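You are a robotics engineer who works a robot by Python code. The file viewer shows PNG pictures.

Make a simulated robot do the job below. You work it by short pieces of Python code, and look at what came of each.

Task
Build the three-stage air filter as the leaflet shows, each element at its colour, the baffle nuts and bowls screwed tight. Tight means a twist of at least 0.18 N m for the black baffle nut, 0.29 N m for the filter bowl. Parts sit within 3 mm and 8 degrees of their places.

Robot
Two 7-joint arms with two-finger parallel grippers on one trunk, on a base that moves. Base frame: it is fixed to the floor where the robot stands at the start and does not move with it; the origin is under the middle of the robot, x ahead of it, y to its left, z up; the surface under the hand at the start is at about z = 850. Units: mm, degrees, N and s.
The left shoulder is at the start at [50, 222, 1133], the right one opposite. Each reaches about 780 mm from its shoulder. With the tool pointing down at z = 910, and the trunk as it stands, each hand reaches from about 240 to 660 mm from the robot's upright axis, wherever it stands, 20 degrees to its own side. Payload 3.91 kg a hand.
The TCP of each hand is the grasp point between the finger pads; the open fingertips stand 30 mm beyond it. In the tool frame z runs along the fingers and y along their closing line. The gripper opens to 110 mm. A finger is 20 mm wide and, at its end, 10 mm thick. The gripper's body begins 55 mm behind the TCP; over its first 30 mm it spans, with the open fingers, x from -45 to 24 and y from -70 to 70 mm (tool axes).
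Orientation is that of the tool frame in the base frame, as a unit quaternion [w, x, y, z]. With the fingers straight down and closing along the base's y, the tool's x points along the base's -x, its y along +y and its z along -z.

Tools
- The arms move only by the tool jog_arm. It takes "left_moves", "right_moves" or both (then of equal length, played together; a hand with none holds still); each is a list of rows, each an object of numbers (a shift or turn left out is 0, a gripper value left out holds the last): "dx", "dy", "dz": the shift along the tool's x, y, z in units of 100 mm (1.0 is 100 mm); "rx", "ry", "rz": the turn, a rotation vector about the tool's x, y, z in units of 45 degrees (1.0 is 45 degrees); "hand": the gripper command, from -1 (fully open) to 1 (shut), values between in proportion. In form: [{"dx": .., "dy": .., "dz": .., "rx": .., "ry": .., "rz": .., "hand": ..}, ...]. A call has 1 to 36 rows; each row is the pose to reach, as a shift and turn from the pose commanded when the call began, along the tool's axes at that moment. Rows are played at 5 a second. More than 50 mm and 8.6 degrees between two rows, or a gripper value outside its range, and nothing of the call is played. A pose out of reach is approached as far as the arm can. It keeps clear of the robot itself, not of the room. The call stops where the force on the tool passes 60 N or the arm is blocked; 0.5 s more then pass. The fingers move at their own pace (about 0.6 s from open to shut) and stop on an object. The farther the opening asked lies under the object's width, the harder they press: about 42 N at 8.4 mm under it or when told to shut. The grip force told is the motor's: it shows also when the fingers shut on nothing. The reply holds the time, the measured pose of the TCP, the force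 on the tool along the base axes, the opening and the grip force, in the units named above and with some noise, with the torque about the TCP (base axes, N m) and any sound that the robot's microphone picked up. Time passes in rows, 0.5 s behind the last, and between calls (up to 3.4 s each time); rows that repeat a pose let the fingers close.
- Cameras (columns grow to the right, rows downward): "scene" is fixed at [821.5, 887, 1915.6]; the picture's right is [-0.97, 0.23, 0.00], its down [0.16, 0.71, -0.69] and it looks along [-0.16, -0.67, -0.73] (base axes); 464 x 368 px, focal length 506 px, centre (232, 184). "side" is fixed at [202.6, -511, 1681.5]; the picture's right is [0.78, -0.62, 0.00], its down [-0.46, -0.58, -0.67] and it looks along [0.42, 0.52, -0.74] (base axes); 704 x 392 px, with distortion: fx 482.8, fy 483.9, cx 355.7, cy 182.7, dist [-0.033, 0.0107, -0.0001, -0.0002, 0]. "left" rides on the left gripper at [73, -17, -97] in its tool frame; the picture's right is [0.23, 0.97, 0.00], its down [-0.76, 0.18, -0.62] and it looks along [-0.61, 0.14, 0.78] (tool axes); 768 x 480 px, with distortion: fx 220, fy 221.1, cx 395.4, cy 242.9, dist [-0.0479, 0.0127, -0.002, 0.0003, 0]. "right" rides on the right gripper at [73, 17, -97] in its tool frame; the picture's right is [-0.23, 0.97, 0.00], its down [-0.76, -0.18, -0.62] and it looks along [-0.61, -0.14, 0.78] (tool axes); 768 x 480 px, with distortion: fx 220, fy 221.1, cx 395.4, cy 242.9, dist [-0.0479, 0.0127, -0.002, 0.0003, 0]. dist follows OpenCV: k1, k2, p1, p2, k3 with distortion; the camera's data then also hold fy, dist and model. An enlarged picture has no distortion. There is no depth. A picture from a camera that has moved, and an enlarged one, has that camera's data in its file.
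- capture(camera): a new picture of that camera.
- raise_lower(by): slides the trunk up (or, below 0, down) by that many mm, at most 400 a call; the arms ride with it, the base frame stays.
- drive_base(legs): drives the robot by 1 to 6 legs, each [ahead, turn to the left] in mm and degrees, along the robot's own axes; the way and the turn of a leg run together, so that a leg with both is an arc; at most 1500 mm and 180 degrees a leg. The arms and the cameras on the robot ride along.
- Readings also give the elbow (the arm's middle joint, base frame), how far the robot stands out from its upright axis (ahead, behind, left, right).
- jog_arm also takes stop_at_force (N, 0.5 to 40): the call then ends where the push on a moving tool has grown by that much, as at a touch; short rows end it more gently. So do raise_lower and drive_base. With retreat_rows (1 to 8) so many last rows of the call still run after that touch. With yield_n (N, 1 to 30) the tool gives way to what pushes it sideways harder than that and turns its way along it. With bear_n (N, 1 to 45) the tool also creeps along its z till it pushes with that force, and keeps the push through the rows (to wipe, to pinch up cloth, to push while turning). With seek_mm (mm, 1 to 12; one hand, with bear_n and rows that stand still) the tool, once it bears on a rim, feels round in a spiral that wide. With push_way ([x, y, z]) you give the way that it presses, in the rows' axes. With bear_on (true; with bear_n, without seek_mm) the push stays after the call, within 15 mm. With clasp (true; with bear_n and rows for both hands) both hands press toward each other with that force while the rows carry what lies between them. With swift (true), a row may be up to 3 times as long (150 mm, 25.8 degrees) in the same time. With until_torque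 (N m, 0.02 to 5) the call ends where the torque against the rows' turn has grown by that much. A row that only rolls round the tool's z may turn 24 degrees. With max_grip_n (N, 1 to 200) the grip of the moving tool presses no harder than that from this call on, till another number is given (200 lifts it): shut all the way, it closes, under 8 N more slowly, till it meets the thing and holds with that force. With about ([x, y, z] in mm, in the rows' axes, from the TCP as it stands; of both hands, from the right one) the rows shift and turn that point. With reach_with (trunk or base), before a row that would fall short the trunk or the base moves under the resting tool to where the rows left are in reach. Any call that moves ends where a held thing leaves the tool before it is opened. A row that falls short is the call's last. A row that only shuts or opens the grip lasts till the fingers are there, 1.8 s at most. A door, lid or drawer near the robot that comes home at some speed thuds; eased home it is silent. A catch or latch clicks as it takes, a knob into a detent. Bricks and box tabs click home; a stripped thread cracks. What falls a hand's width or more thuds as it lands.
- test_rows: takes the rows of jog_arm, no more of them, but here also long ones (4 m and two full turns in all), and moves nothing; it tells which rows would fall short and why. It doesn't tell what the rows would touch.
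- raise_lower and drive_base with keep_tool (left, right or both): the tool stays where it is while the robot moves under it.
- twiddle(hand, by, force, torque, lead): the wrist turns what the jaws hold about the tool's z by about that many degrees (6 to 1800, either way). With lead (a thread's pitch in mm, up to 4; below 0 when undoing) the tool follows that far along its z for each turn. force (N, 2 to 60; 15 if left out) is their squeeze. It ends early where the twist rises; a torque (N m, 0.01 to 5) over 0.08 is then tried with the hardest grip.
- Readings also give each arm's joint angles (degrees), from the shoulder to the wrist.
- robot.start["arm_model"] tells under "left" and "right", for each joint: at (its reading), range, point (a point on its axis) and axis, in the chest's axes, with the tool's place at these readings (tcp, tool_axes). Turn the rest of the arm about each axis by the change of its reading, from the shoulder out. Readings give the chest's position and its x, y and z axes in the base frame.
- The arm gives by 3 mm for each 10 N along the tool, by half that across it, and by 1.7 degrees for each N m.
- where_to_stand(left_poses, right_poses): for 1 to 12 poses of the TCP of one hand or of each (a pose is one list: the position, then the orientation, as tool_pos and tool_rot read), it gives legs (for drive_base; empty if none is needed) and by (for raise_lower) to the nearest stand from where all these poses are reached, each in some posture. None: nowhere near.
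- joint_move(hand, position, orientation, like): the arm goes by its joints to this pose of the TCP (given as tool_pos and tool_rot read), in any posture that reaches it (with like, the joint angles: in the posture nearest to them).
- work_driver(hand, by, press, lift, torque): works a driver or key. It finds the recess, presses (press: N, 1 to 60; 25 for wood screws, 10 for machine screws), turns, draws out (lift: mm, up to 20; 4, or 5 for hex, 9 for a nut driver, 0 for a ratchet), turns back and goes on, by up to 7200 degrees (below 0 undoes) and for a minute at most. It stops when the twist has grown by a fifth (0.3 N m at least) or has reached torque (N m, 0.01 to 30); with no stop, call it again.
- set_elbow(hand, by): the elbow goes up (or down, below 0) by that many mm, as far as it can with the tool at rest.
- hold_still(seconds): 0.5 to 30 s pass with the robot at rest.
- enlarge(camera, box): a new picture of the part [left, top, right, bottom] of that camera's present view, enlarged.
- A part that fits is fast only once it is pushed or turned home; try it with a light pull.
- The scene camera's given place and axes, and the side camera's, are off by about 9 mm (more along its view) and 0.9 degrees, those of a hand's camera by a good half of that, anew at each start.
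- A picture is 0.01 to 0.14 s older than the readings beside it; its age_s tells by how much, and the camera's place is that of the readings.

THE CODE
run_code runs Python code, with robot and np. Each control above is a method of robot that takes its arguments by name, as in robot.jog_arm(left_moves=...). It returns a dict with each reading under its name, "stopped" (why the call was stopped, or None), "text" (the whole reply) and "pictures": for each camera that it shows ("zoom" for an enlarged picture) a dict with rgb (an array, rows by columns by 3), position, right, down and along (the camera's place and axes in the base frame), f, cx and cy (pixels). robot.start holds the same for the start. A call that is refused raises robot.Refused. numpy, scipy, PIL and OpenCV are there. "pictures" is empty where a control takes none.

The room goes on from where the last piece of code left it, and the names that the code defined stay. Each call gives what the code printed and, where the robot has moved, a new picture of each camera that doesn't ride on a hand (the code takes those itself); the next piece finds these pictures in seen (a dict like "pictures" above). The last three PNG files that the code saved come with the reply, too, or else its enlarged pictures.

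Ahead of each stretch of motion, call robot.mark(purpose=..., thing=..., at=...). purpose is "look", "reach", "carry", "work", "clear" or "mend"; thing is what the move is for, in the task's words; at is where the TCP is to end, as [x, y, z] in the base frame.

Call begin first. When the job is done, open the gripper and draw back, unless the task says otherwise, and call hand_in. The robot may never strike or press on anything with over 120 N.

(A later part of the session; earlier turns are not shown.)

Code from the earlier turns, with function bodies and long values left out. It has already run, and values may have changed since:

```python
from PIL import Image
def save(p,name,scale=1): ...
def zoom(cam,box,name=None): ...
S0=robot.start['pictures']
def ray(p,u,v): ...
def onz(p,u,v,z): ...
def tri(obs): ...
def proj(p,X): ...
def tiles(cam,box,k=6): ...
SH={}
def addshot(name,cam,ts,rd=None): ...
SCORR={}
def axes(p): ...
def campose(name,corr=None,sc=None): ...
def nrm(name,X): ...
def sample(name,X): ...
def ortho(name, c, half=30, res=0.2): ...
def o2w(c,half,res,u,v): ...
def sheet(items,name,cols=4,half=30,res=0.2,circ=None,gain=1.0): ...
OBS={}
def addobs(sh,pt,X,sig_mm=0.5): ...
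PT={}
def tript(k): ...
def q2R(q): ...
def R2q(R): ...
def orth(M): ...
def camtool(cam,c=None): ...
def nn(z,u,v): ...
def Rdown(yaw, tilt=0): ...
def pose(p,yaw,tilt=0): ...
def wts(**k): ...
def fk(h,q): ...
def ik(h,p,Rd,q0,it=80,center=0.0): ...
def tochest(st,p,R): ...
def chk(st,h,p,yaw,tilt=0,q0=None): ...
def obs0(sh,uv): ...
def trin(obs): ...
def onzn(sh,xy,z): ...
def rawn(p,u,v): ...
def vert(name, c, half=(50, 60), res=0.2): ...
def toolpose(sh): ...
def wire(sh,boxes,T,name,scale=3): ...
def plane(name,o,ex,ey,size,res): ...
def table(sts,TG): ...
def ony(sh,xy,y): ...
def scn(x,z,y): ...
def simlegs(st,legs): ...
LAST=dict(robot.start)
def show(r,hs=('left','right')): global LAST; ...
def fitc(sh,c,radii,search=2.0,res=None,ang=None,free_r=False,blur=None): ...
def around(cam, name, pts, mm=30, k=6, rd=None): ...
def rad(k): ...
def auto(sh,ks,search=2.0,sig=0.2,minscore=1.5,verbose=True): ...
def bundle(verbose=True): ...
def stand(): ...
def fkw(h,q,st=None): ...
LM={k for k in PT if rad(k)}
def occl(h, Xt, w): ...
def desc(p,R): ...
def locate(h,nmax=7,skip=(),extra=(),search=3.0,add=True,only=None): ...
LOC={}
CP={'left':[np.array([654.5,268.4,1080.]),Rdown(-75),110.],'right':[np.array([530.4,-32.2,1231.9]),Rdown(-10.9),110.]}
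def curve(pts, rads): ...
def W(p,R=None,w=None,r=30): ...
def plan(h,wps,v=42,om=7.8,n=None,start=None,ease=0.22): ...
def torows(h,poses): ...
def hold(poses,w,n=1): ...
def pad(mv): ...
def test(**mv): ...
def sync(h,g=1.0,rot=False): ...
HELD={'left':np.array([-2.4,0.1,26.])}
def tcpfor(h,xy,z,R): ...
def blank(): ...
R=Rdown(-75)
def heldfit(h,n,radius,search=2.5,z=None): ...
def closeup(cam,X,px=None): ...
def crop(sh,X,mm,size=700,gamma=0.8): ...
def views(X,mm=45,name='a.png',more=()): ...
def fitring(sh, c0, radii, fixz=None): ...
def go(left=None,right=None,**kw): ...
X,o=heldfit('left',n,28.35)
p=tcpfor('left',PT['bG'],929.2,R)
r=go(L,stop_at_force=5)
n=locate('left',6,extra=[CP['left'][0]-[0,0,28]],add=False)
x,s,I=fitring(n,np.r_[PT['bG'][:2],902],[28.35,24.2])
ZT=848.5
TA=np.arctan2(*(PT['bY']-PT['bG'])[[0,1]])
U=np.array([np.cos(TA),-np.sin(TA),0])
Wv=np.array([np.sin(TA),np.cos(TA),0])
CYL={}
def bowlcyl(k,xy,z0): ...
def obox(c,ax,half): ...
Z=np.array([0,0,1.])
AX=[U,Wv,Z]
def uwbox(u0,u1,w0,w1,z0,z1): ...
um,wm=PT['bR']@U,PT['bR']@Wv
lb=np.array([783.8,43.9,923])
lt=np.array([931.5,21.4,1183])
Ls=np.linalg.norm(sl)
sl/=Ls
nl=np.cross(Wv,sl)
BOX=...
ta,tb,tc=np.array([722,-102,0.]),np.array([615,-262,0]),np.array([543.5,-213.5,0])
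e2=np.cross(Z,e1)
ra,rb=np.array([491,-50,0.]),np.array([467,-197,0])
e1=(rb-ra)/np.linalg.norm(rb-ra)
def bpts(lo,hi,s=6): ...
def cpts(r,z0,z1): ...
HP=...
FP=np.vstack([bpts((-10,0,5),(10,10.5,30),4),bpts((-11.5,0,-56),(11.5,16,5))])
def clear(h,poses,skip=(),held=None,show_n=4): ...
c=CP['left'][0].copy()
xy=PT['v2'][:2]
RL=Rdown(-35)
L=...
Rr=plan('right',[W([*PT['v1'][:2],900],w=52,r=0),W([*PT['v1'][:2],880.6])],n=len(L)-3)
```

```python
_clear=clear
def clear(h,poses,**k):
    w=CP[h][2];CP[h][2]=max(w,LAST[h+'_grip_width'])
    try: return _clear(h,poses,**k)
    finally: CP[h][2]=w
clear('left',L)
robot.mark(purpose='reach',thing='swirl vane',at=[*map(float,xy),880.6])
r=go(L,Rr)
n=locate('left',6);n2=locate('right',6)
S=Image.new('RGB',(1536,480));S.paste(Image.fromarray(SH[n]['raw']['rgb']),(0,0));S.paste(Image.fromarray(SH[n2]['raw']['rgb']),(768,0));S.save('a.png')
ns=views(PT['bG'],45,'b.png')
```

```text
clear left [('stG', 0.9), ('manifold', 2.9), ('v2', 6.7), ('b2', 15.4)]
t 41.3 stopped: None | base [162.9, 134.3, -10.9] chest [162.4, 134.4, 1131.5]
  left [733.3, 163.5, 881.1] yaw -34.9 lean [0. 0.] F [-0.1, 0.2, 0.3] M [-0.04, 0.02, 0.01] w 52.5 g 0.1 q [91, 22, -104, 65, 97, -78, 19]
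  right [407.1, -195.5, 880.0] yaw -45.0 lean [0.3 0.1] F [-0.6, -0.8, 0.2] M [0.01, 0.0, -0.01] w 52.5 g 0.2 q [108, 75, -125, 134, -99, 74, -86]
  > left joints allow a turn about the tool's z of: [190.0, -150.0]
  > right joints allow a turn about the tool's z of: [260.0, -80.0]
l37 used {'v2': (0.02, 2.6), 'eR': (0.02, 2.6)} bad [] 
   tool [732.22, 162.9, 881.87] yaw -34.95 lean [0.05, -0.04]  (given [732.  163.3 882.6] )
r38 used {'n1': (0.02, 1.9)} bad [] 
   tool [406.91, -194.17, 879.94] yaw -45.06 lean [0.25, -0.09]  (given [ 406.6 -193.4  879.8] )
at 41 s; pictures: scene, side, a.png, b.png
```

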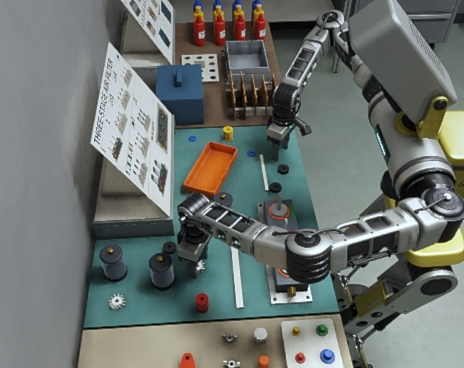

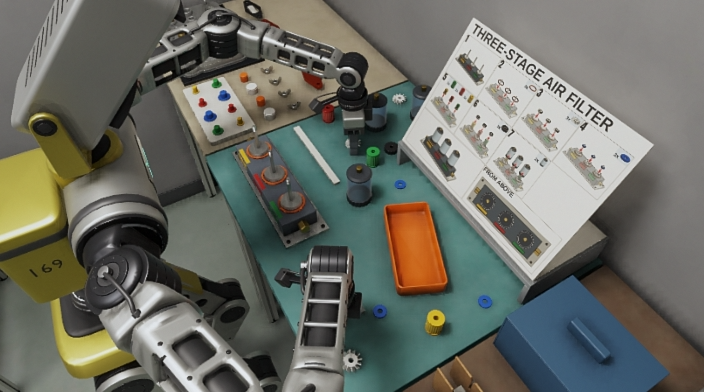

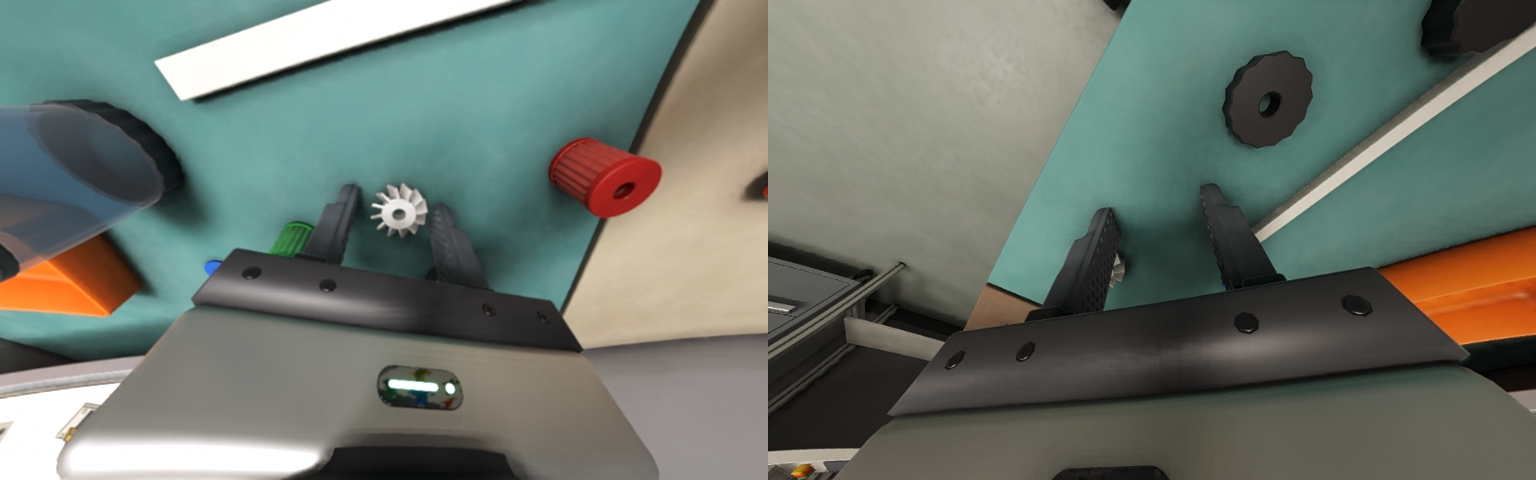

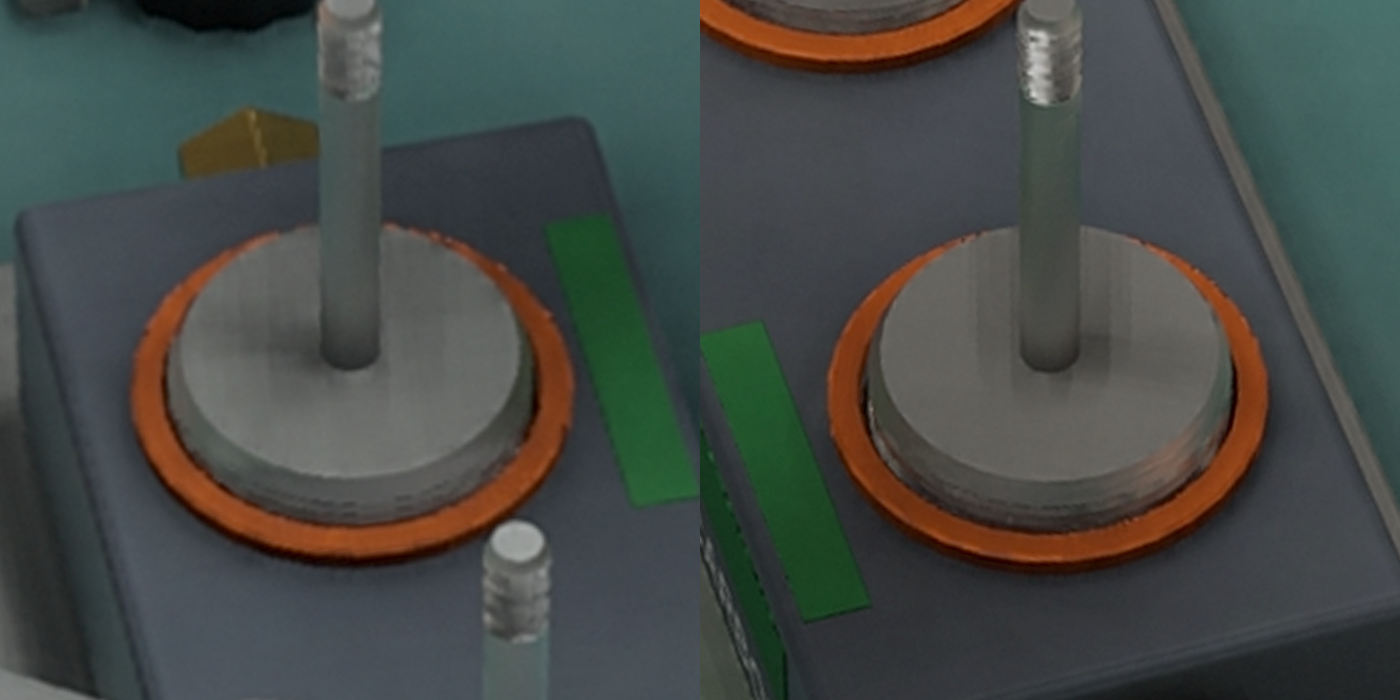

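```python
OBS.pop(('r38','n1'),None)
g=onzn('sd0',rawn(S0['side'],352,360),856.6);print(g)
ns=views(g,70,'a.png')
sheet([(k,g,'v1',[11.9]) for k in ns],'b.png',cols=2,half=60,res=0.18)
print(r['text'])
```

```text
[ 393.9 -255.9  856.6]
t: 41.3
left_tool_pos: [733.3, 163.5, 881.1]
left_tool_rot: [0.0, 0.3, 0.954, 0.0]
left_force: [-0.1, 0.2, 0.3]
left_moment: [-0.04, 0.02, 0.01]
left_grip_width: 52.5
left_grip_force: 0.1
left_joint angles: [90.9, 21.5, -104.4, 65.2, 96.7, -77.6, 18.8]
left_elbow: [548.9, 379.2, 1130.8]
right_tool_pos: [407.1, -195.5, 880.0]
right_tool_rot: [0.002, 0.383, 0.924, 0.002]
right_force: [-0.6, -0.8, 0.2]
right_moment: [0.01, 0.0, -0.01]
right_grip_width: 52.5
right_grip_force: 0.2
right_joint angles: [108.1, 74.8, -124.6, 134.4, -99.0, 74.4, -86.4]
right_elbow: [209.9, -389.4, 1149.7]
left joints allow a turn about the tool's z of: [190.0, -150.0]
right joints allow a turn about the tool's z of: [260.0, -80.0]
trunk travel left (down, up): [-373.0, 110.0]
robot x, y, heading: [162.9, 134.3, -10.9]
stands out: [602.0, 293.0, 384.0, 572.0]
chest position: [162.4, 134.4, 1131.5]
chest axes: [[0.982, -0.1891, 0.0], [0.1891, 0.982, 0.0], [0.0, 0.0, 1.0]]
at 41 s; pictures: a.png, b.png
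```

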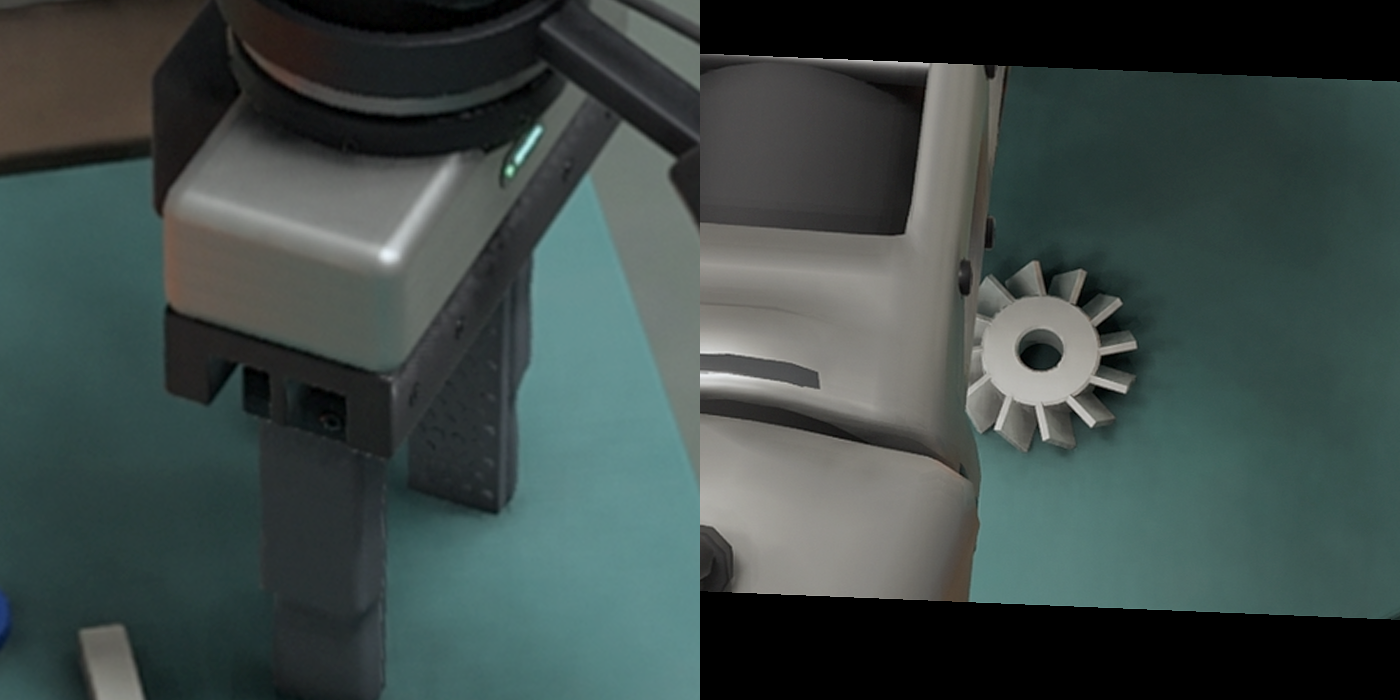

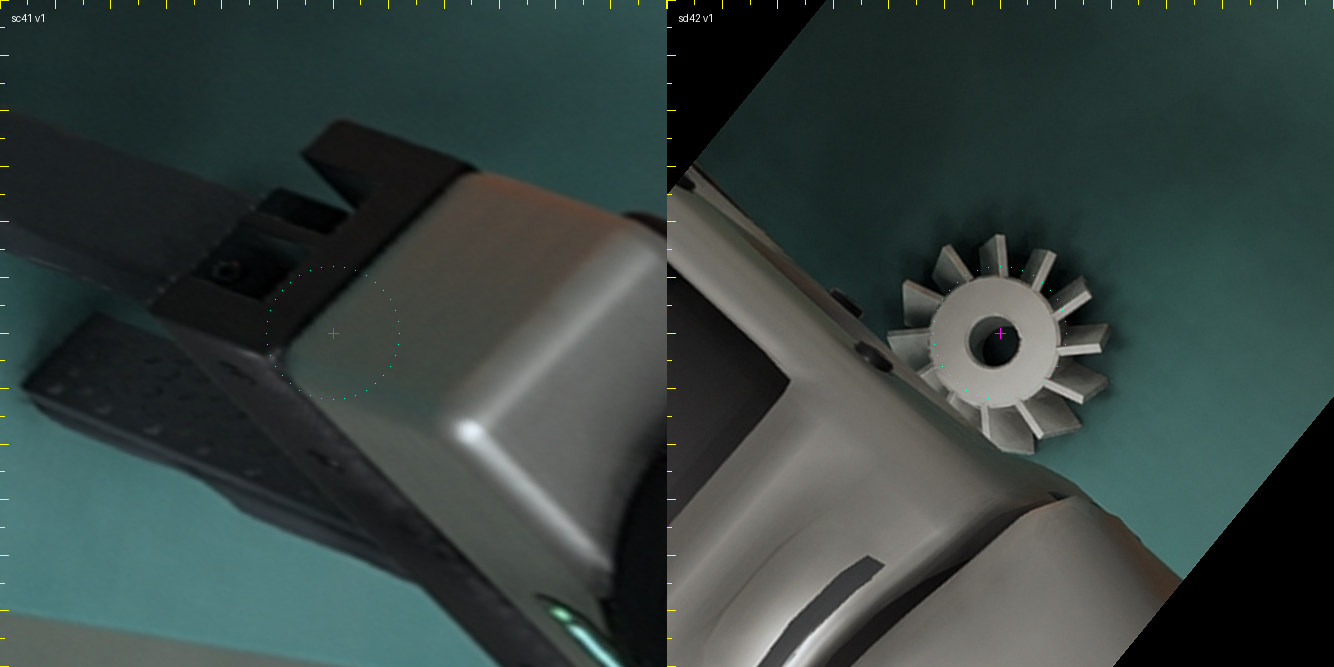

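```python
X,s=fitc(ns[1],g,11.9,3);print(X,s)
for k in [k for k in OBS if k[1]=='v1']: OBS.pop(k)
PT['v1']=X;CYL['v1']=[(X[:2],19.4,ZT,856.6)]
sync('left',0.7);sync('right',0.5);LM.discard('v2')
c=CP['right'][0].copy();RR=Rdown(-45)
Rr=plan('right',[W([c[0],c[1],908],r=12),W([X[0],X[1],908],w=56,r=12),W([X[0],X[1],880.6])],v=18)
L=[[np.r_[PT['v2'][:2],880.4],RL,48.]]*2+[[np.r_[PT['v2'][:2],880.4],RL,0.]]
clear('right',Rr);test(left=L,right=Rr)
robot.mark(purpose='mend',thing='swirl vane',at=[float(X[0]),float(X[1]),880.6])
r=go(L,Rr,max_grip_n=25)
n=locate('left',6,extra=[PT['v2']],add=False);n2=locate('right',6,add=False)
S=Image.new('RGB',(1536,480));S.paste(Image.fromarray(SH[n]['raw']['rgb']),(0,0));S.paste(Image.fromarray(SH[n2]['raw']['rgb']),(768,0));S.save('a.png')
sheet([(n,PT['v2'],'v2',[11.9]),(n2,PT['v1'],'v1',[11.9])],'b.png',cols=2,half=35,res=0.1)
```

```text
[ 392.4 -255.   856.6] 2.6220163666024
clear right [('v1', 8.1), ('n1', 23.8), ('rail2', 25.8), ('w1', 53.4)]
test: every row is in reach
t 43.2 stopped: None | base [162.9, 134.3, -10.9] chest [162.1, 134.8, 1131.7]
  left [734.2, 164.4, 880.0] yaw -34.9 lean [-0.  -0.1] F [0.7, -0.7, 1.9] M [0.03, 0.0, 0.02] w 36.7 g 22.9 q [91, 21, -104, 64, 97, -78, 18]
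  right [392.6, -257.1, 878.9] yaw -45.0 lean [0.1 0.1] F [0.1, 0.0, 5.2] M [-0.07, 0.15, 0.04] w 56.6 g 0.1 q [108, 88, -123, 130, -99, 78, -103]
  > left joints allow a turn about the tool's z of: [190.0, -150.0]
  > right joints allow a turn about the tool's z of: [270.0, -70.0]
l43 used {'eR': (0.01, 2.5)} bad [] 
   tool [734.61, 163.52, 880.4] yaw -35.00 lean [0.05, 0.0]  (given [734.4 163.9 880.5] )
r44 used {'v1': (0.11, 2.7), 'w1': (0.08, 2.6)} bad [] 
   tool [393.16, -256.93, 880.23] yaw -45.02 lean [-0.01, -0.15]  (given [ 394.1 -255.9  880.3] )
at 43 s; pictures: scene, side, a.png, b.png
```

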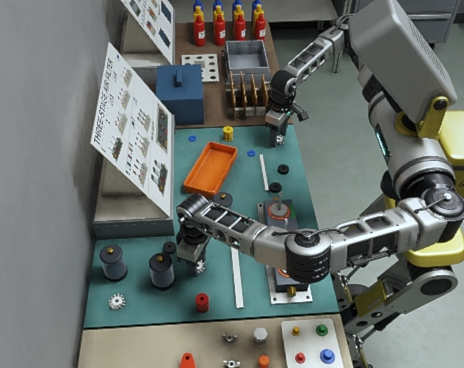

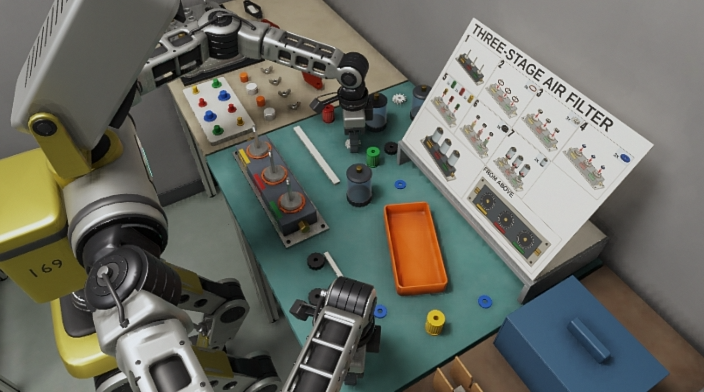

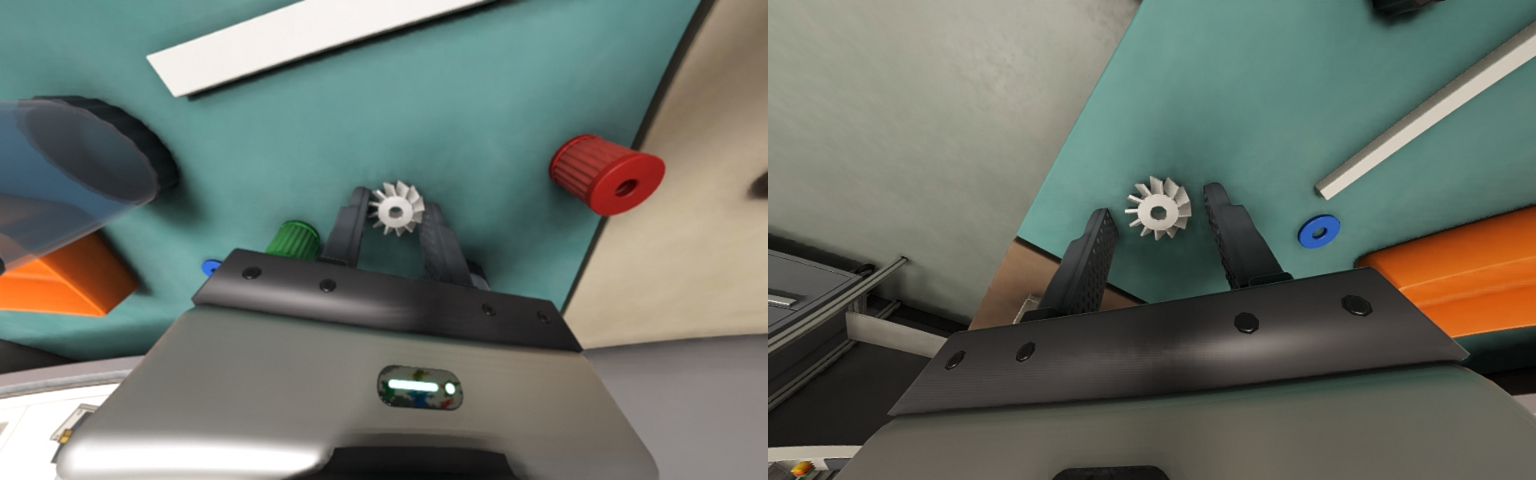

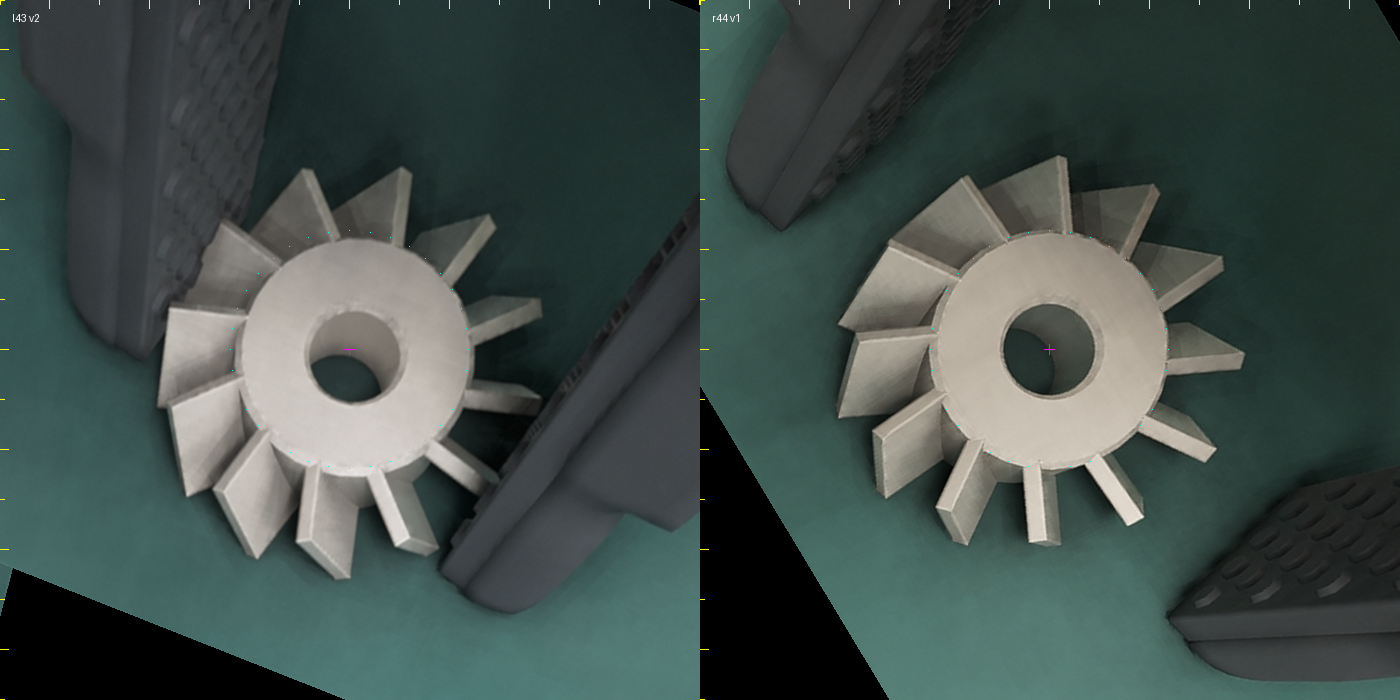

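```python
TIP=31.8
X,s=fitc(n,PT['v2'],11.9,2.5);HELD['left']=(X-LOC['left'][0])@LOC['left'][1];print(X,s,HELD['left'])
sync('left',0.5);LM.discard('v1')
CP['right'][0]=CP['right'][0]+[0.5,-1.3,-1.3]
Rr=[[np.r_[PT['v1'][:2],881.0],RR,48.],[np.r_[PT['v1'][:2],881.0],RR,48.],[np.r_[PT['v1'][:2],881.0],RR,0.]]
RL2=Rdown(-50);p=tcpfor('left',PT['tY'],1008.5,RL2);c=CP['left'][0]
L=plan('left',[W([c[0],c[1],1028],r=80),W([p[0],p[1],1028],RL2,r=18),W(p)],v=38)
CYL.pop('v2');clear('left',L,held=(19.4,23.8,31.8));test(left=L,right=Rr)
robot.mark(purpose='carry',thing='swirl vane',at=[float(p[0]),float(p[1]),939])
r=go(L,Rr,max_grip_n=25)
n=locate('left',7,extra=[CP['left'][0]-[0,0,25]],skip=['tY'],add=False)
X,o=heldfit('left',n,11.9);print('off',(X-PT['tY'])[:2])
save(SH[n]['raw'],'a.png',1.2)
ns=views(PT['tY']+[0,0,5],30,'b.png',more=[n])
```

```text
[734.6 163.6 856.6] 2.59493398452383 [ 0.   0.1 23.8]
clear left [('b2', 15.7), ('stY', 15.8), ('eG', 28.3), ('n3', 58.0)]
test: every row is in reach
t 46.3 stopped: None | base [162.9, 134.3, -10.9] chest [162.4, 134.4, 1131.2]
  left [525.6, 248.1, 1007.5] yaw -49.8 lean [-0.1  0.2] F [0.6, 0.4, -0.2] M [0.0, 0.02, 0.01] w 36.9 g 23.0 q [110, 54, -98, 128, 105, -90, 34]
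  right [392.1, -254.9, 881.7] yaw -45.0 lean [0. 0.] F [1.0, -0.2, -0.5] M [0.01, 0.01, 0.02] w 36.4 g 23.8 q [108, 88, -122, 131, -99, 79, -102]
  > left joints allow a turn about the tool's z of: [200.0, -140.0]
  > right joints allow a turn about the tool's z of: [270.0, -70.0]
l45 used {'bY': (0.05, 2.8), 'sC': (0.11, 4.5), 'sD': (0.09, 3.2), 'eR': (0.15, 2.5), 'sA': (0.14, 1.7), 'n2': (0.04, 1.7), 'bR': (0.07, 2.3)} bad [] 
   tool [524.82, 248.57, 1008.66] yaw -49.87 lean [-0.08, 0.11]  (given [ 524.8  247.9 1008.4] )
held at [524.82, 248.66, 984.83] score 2.2 in tool [0.02, 0.05, 23.83]
off [ 0.2 -0.1]
at 46 s; pictures: scene, side, a.png, b.png
```

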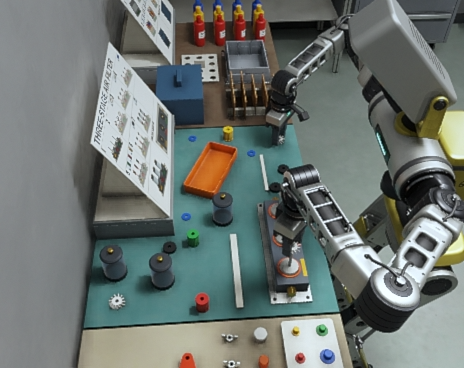

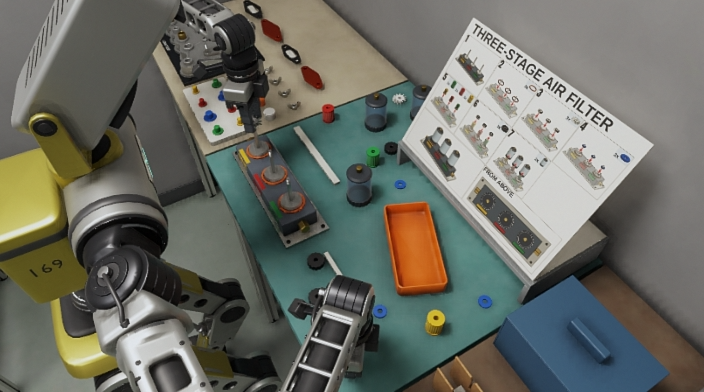

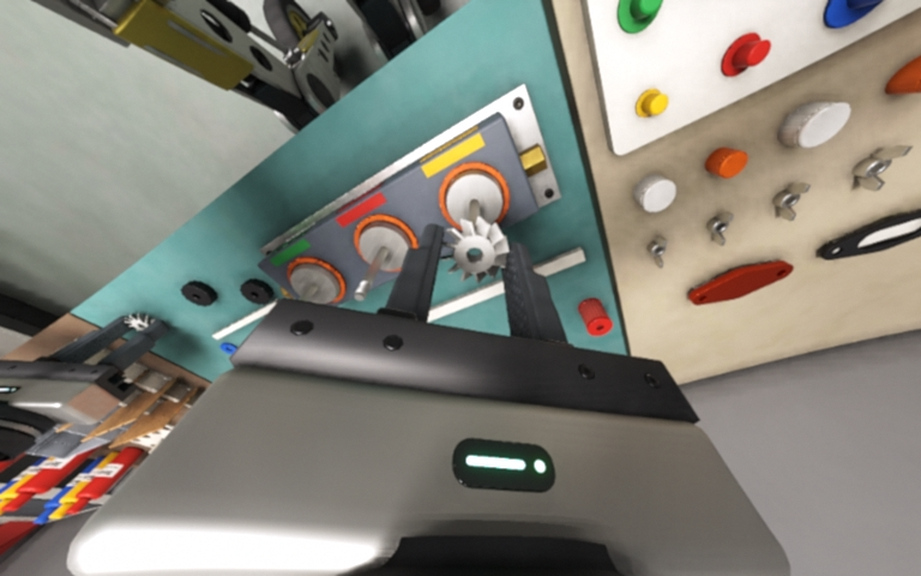

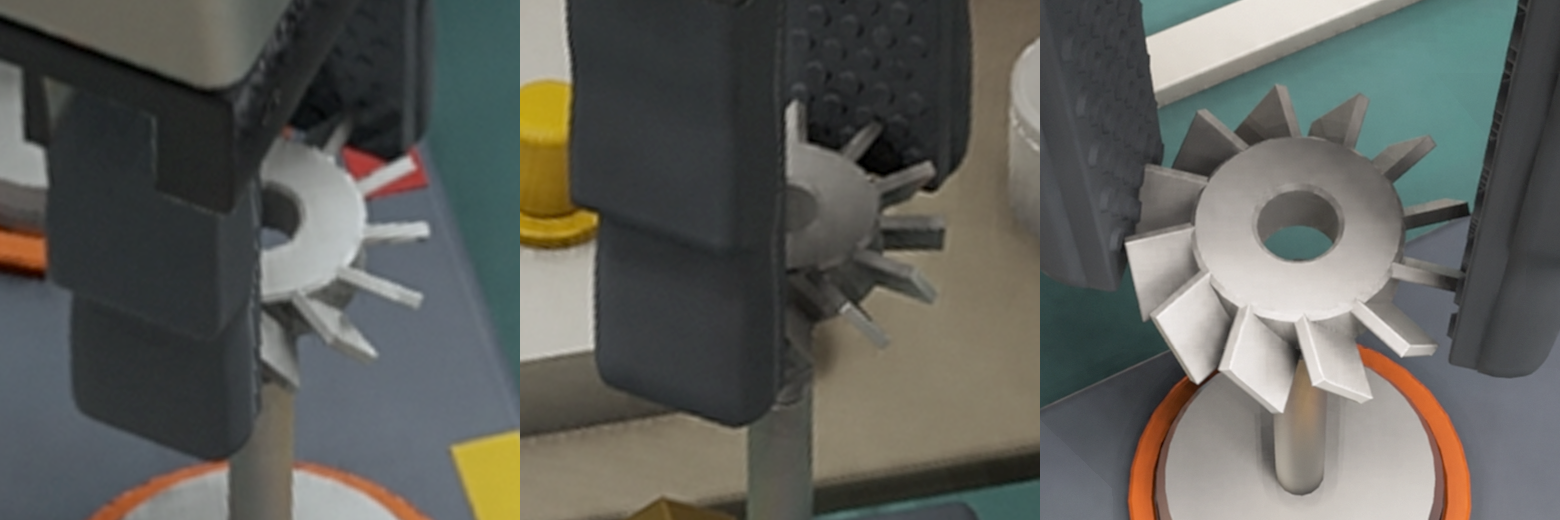

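```python
HELD['left']=o;sync('left',1.0)
p=tcpfor('left',PT['tY'],938.3,RL2)
L=plan('left',[W([p[0],p[1],1006],r=0.5),W(p)],v=6.5,ease=0.15)
robot.mark(purpose='carry',thing='swirl vane',at=p.tolist())
r=go(L,stop_at_force=7)
n=locate('left',7,extra=[CP['left'][0]-[0,0,25]],skip=['tY','bY'],add=False)
X,o=heldfit('left',n,11.9);print('off',(X-PT['tY'])[:2])
ns=views(PT['bY']+[0,0,5],35,'b.png',more=[n])
```

```text
!! left ended 51.7 mm from its aim
t 48.0 stopped: stopped in row 5 (left hand): the force on the tool changed by as much as was asked; the commanded pose now lies on the row's line, as far along as the tool got | base [162.9, 134.3, -10.9] chest [162.4, 134.3, 1131.2]
  left [525.8, 249.1, 990.0] yaw -49.8 lean [-0.1  0.2] F [0.6, 0.1, 0.4] M [-0.02, -0.02, 0.02] w 36.9 g 23.2 q [108, 54, -99, 128, 102, -88, 34]
  > left joints allow a turn about the tool's z of: [200.0, -140.0]
  > stopped in row 5 (left hand): the force on the tool changed by as much as was asked; the commanded pose now lies on the row's line, as far along as the tool got
l48 used {'sC': (0.06, 4.4), 'sD': (0.07, 3.1), 'sA': (0.06, 1.6), 'bR': (0.08, 2.3), 'n2': (0.15, 1.7), 'n1': (0.02, 1.8), 'w1': (0.09, 1.8)} bad [] 
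   tool [524.68, 249.44, 991.04] yaw -49.82 lean [-0.13, 0.12]  (given [525.1 249.7 991.9] )
held at [524.7, 249.52, 967.22] score 2.1 in tool [-0.02, 0.07, 23.83]
off [0.1 0.7]
at 48 s; pictures: scene, side, b.png
```

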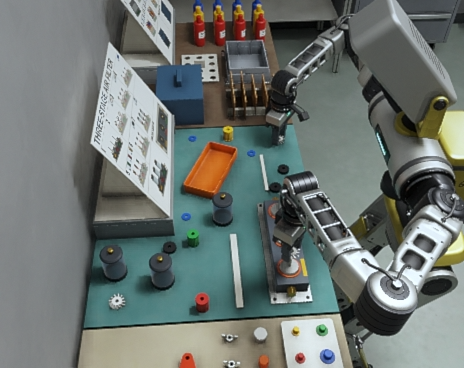

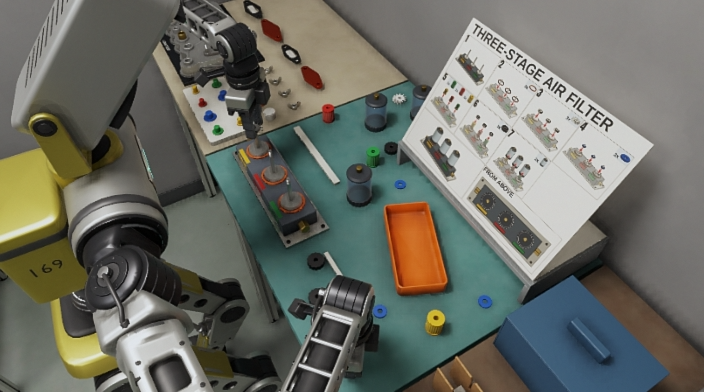

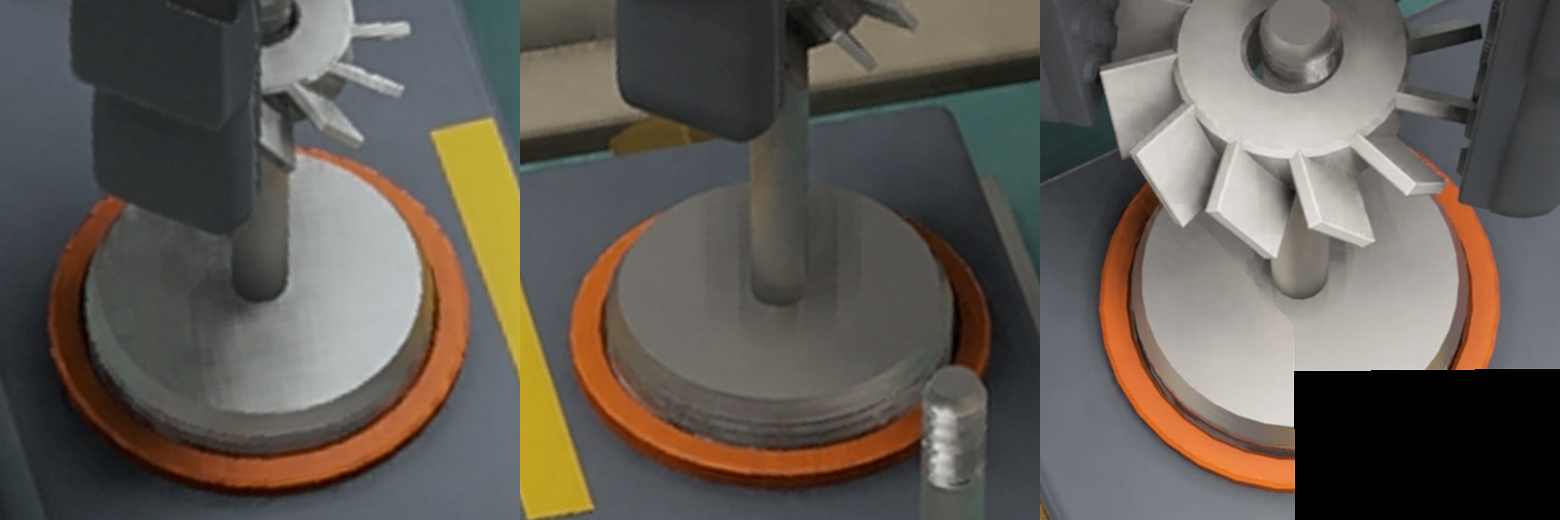

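```python
sync('left',1.0);CP['left'][0][1]+=0.2
p=tcpfor('left',PT['tY'],938.5,RL2)
L=plan('left',[W([p[0],p[1],988],r=0.5),W(p)],v=6.5,ease=0.15)
robot.mark(purpose='carry',thing='swirl vane',at=p.tolist())
r=go(L,stop_at_force=12)
n=locate('left',7,extra=[CP['left'][0]-[0,0,25]],skip=['tY','bY'],add=False)
X,o=heldfit('left',n,11.9);print('off',(X-PT['tY'])[:2])
ns=views(PT['bY']+[0,0,5],35,'b.png',more=[n])
```

```text
!! left ended 51.1 mm from its aim
t 49.1 stopped: stopped in row 3 (left hand): the force on the tool changed by as much as was asked; the commanded pose now lies on the row's line, as far along as the tool got | base [162.9, 134.3, -10.9] chest [162.4, 134.3, 1131.1]
  left [526.2, 248.7, 989.6] yaw -49.8 lean [-0.2  0.1] F [-1.9, -0.3, -0.9] M [-0.04, 0.04, 0.0] w 36.9 g 23.6 q [107, 54, -99, 128, 102, -88, 34]
  > left joints allow a turn about the tool's z of: [200.0, -140.0]
  > stopped in row 3 (left hand): the force on the tool changed by as much as was asked; the commanded pose now lies on the row's line, as far along as the tool got
l51 used {'sC': (0.05, 4.4), 'sD': (0.06, 3.0), 'sA': (0.13, 1.6), 'bR': (0.08, 2.2), 'n2': (0.1, 1.8), 'n1': (0.07, 1.8), 'w1': (0.09, 1.9)} bad [] 
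   tool [525.21, 249.08, 990.52] yaw -49.87 lean [-0.29, 0.14]  (given [526.  248.  990.5] )
held at [525.19, 249.17, 966.69] score 2.0 in tool [-0.04, 0.1, 23.83]
off [0.6 0.4]
at 49 s; pictures: scene, side, b.png
```

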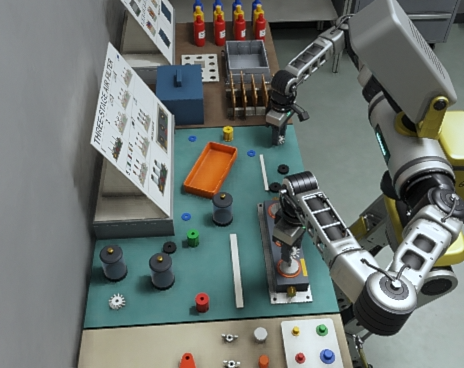

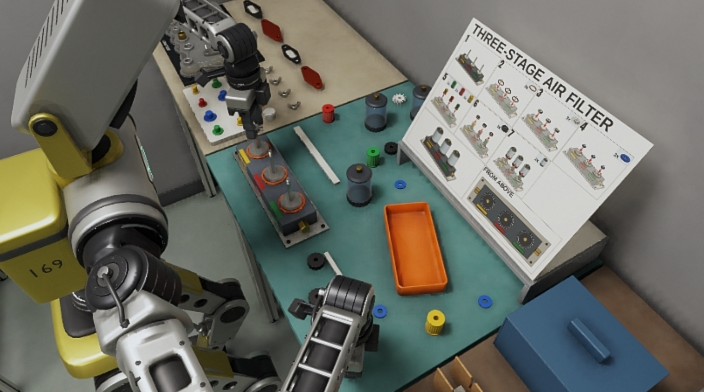

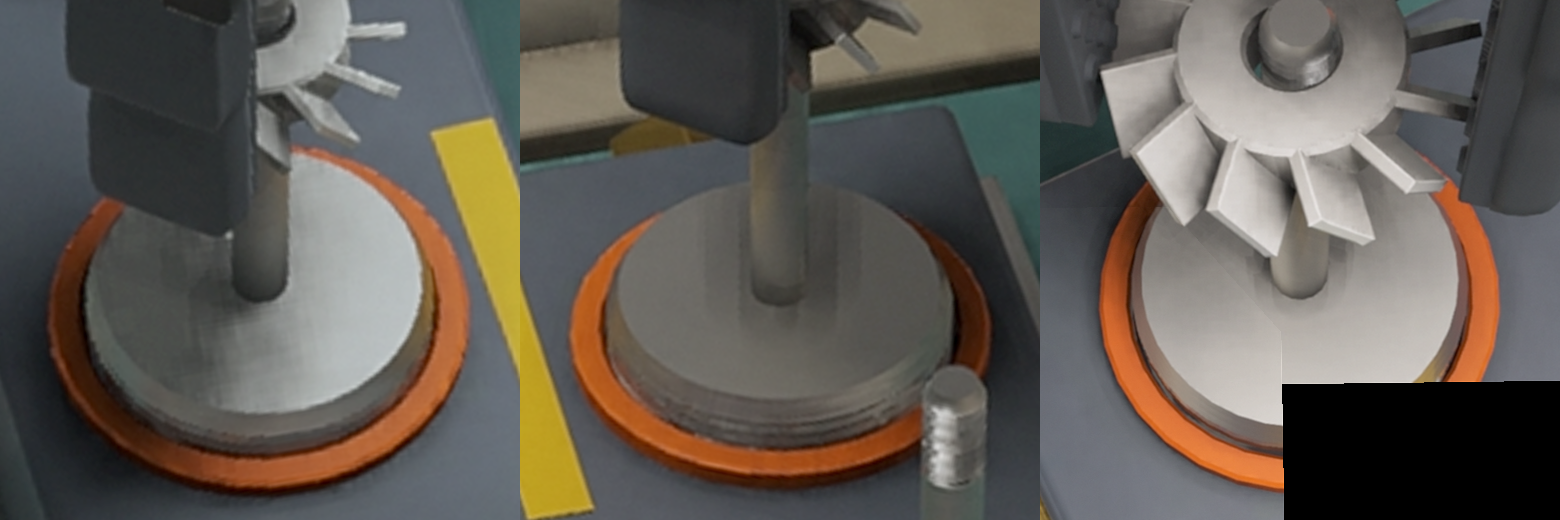

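```python
sync('left',1.0);CP['left'][0][:2]+=[0.28,0.04]
p=tcpfor('left',PT['tY'],938.5,RL2);c=CP['left'][0]
top=np.array([p[0],p[1],991.5])
L=[[top,RL2,0.]]*2+plan('left',[W(p)],v=6.5,ease=0.2,start=[top,RL2,0.])
robot.mark(purpose='carry',thing='swirl vane',at=p.tolist())
r=go(L,stop_at_force=10)
n=locate('left',7,extra=[CP['left'][0]-[0,0,25]],skip=['tY','bY'],add=False)
X,o=heldfit('left',n,11.9);print('off',(X-PT['tY'])[:2])
ns=views(PT['bY']+[0,0,5],35,'b.png',more=[n])
```

```text
t 52.4 stopped: None | base [162.9, 134.3, -10.9] chest [162.3, 134.4, 1131.3]
  left [524.0, 248.1, 938.3] yaw -50.0 lean [-0.1  0.2] F [0.6, 1.7, 2.6] M [-0.03, 0.01, 0.04] w 36.9 g 23.2 q [101, 54, -102, 129, 92, -83, 36]
  > left joints allow a turn about the tool's z of: [200.0, -130.0]
l54 used {'sC': (0.08, 4.0), 'sD': (0.07, 2.7), 'sA': (0.05, 1.6), 'n2': (0.04, 1.8)} bad [] 
   tool [523.95, 248.2, 939.67] yaw -49.91 lean [-0.09, 0.11]  (given [524.8 247.4 939.5] )
held at [524.09, 248.29, 915.84] score 1.8 in tool [-0.08, 0.16, 23.83]
off [-0.5 -0.5]
at 52 s; pictures: scene, side, b.png
```

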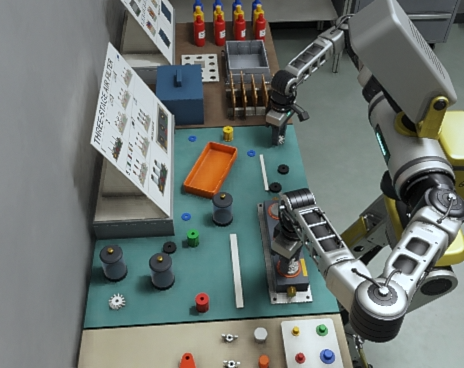

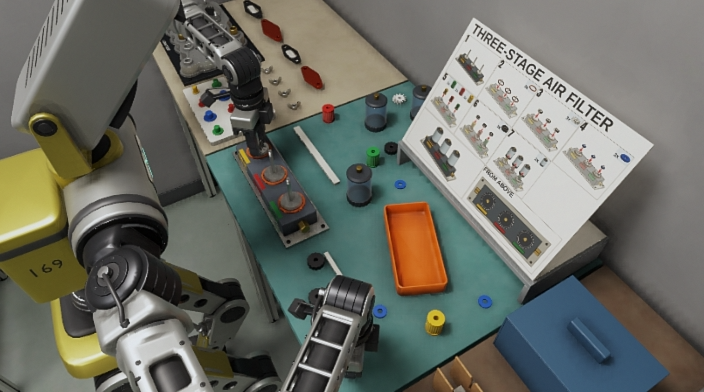

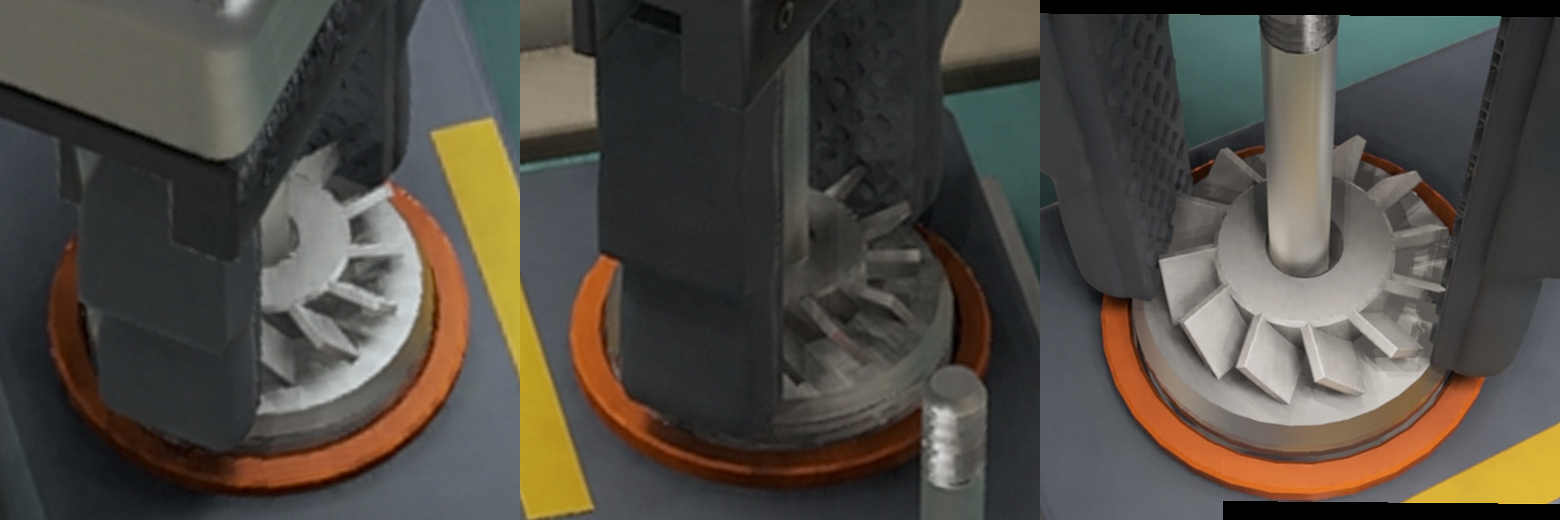

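```python
n2=locate('right',6,extra=[PT['v1']],add=False)
X,s=fitc(n2,PT['v1'],11.9,2.5);HELD['right']=(X-LOC['right'][0])@LOC['right'][1];print(X,s,HELD['right'])
sync('right',0.6);CYL.pop('v1',None)
HP={h:np.vstack([bpts((-45,-16,-98),(-22,16,-55)),bpts((-24,-51,-100),(24,51,-50)),cpts(40,-135,-100),cpts(50,-240,-140),bpts((64,s*1 if s>0 else -34,-125),(98,34 if s>0 else -1,-90))]) for h,s in(('left',-1),('right',1))}
FP=np.vstack([bpts((-10,0,5),(10,10.5,TIP),4),bpts((-11.5,0,-56),(11.5,16,5))])
LM-= {'bY'};CYL['stY'].append((PT['bY'][:2],19.4,907,915.3))
c=CP['left'][0].copy();RL=Rdown(-30)
L=[[c,RL2,52.]]+plan('left',[W([c[0],c[1],1028],r=22),W([730,245,1028],RL)],v=38,start=[c,RL2,52.])
c2=CP['right'][0].copy();RR2=Rdown(-30);p=tcpfor('right',PT['tG'],1008.5,RR2)
Rr=plan('right',[W([c2[0],c2[1],1028],r=110),W([p[0],p[1],1028],RR2,r=18),W(p)],v=38)
print(len(L),len(Rr));clear('left',L);clear('right',Rr,held=(19.4,24,32.4));test(left=L,right=Rr)
robot.mark(purpose='carry',thing='swirl vane',at=[float(p[0]),float(p[1]),939.5])
r=go(L,Rr)
n2=locate('right',7,extra=[CP['right'][0]-[0,0,25]],skip=['tG'],add=True)
X,o=heldfit('right',n2,11.9);print('off',(X-PT['tG'])[:2])
save(SH[n2]['raw'],'a.png',1.2)
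ns=views(PT['bY']+[0,0,5],35,'b.png')
```

```text
r57 used {'w1': (0.03, 2.6)} bad [] 
   tool [392.61, -255.04, 880.86] yaw -45.03 lean [0.03, -0.11]  (given [ 392.4 -253.8  880.4] )
[ 392.4 -255.4  856.6] 2.5876014123468947 [-0.1 -0.4 24.3]
11 16
clear left [('stY', -0.5), ('manifold', 10.1), ('stR', 34.8), ('beige', 77.9)]
clear right [('stG', 15.4), ('dividers', 53.9), ('stR', 54.3), ('rail2', 59.5)]
test: every row is in reach
!! left ended 4.1 mm from its aim
t 56.1 stopped: None | base [162.9, 134.3, -10.9] chest [164.1, 133.0, 1131.9]
  left [727.9, 248.5, 1027.9] yaw -30.3 lean [-0.  -0.1] F [0.2, 0.0, -0.4] M [0.02, 0.01, 0.0] w 51.9 g 0.0 q [105, 36, -99, 74, 102, -93, 18]
  right [495.3, 72.5, 1008.1] yaw -30.4 lean [0.1 0.1] F [0.4, -0.2, 0.8] M [0.0, 0.0, 0.03] w 36.3 g 24.4 q [114, 15, -101, 110, -70, 79, -71]
  > left joints allow a turn about the tool's z of: [190.0, -150.0]
  > right joints allow a turn about the tool's z of: [290.0, -100.0]
r58 used {'tR': (0.07, 2.3), 'bG': (0.05, 2.3), 'bR': (0.07, 3.2), 'sA': (0.09, 2.7), 'n2': (0.05, 1.8)} bad ['sB'] 
   tool [495.66, 73.07, 1008.48] yaw -30.27 lean [0.19, 0.1]  (given [ 496.1   74.1 1008.5] )
held at [495.75, 72.68, 984.22] score 2.1 in tool [-0.23, -0.37, 24.26]
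off [0.1 1.5]
at 56 s; pictures: scene, side, a.png, b.png
```

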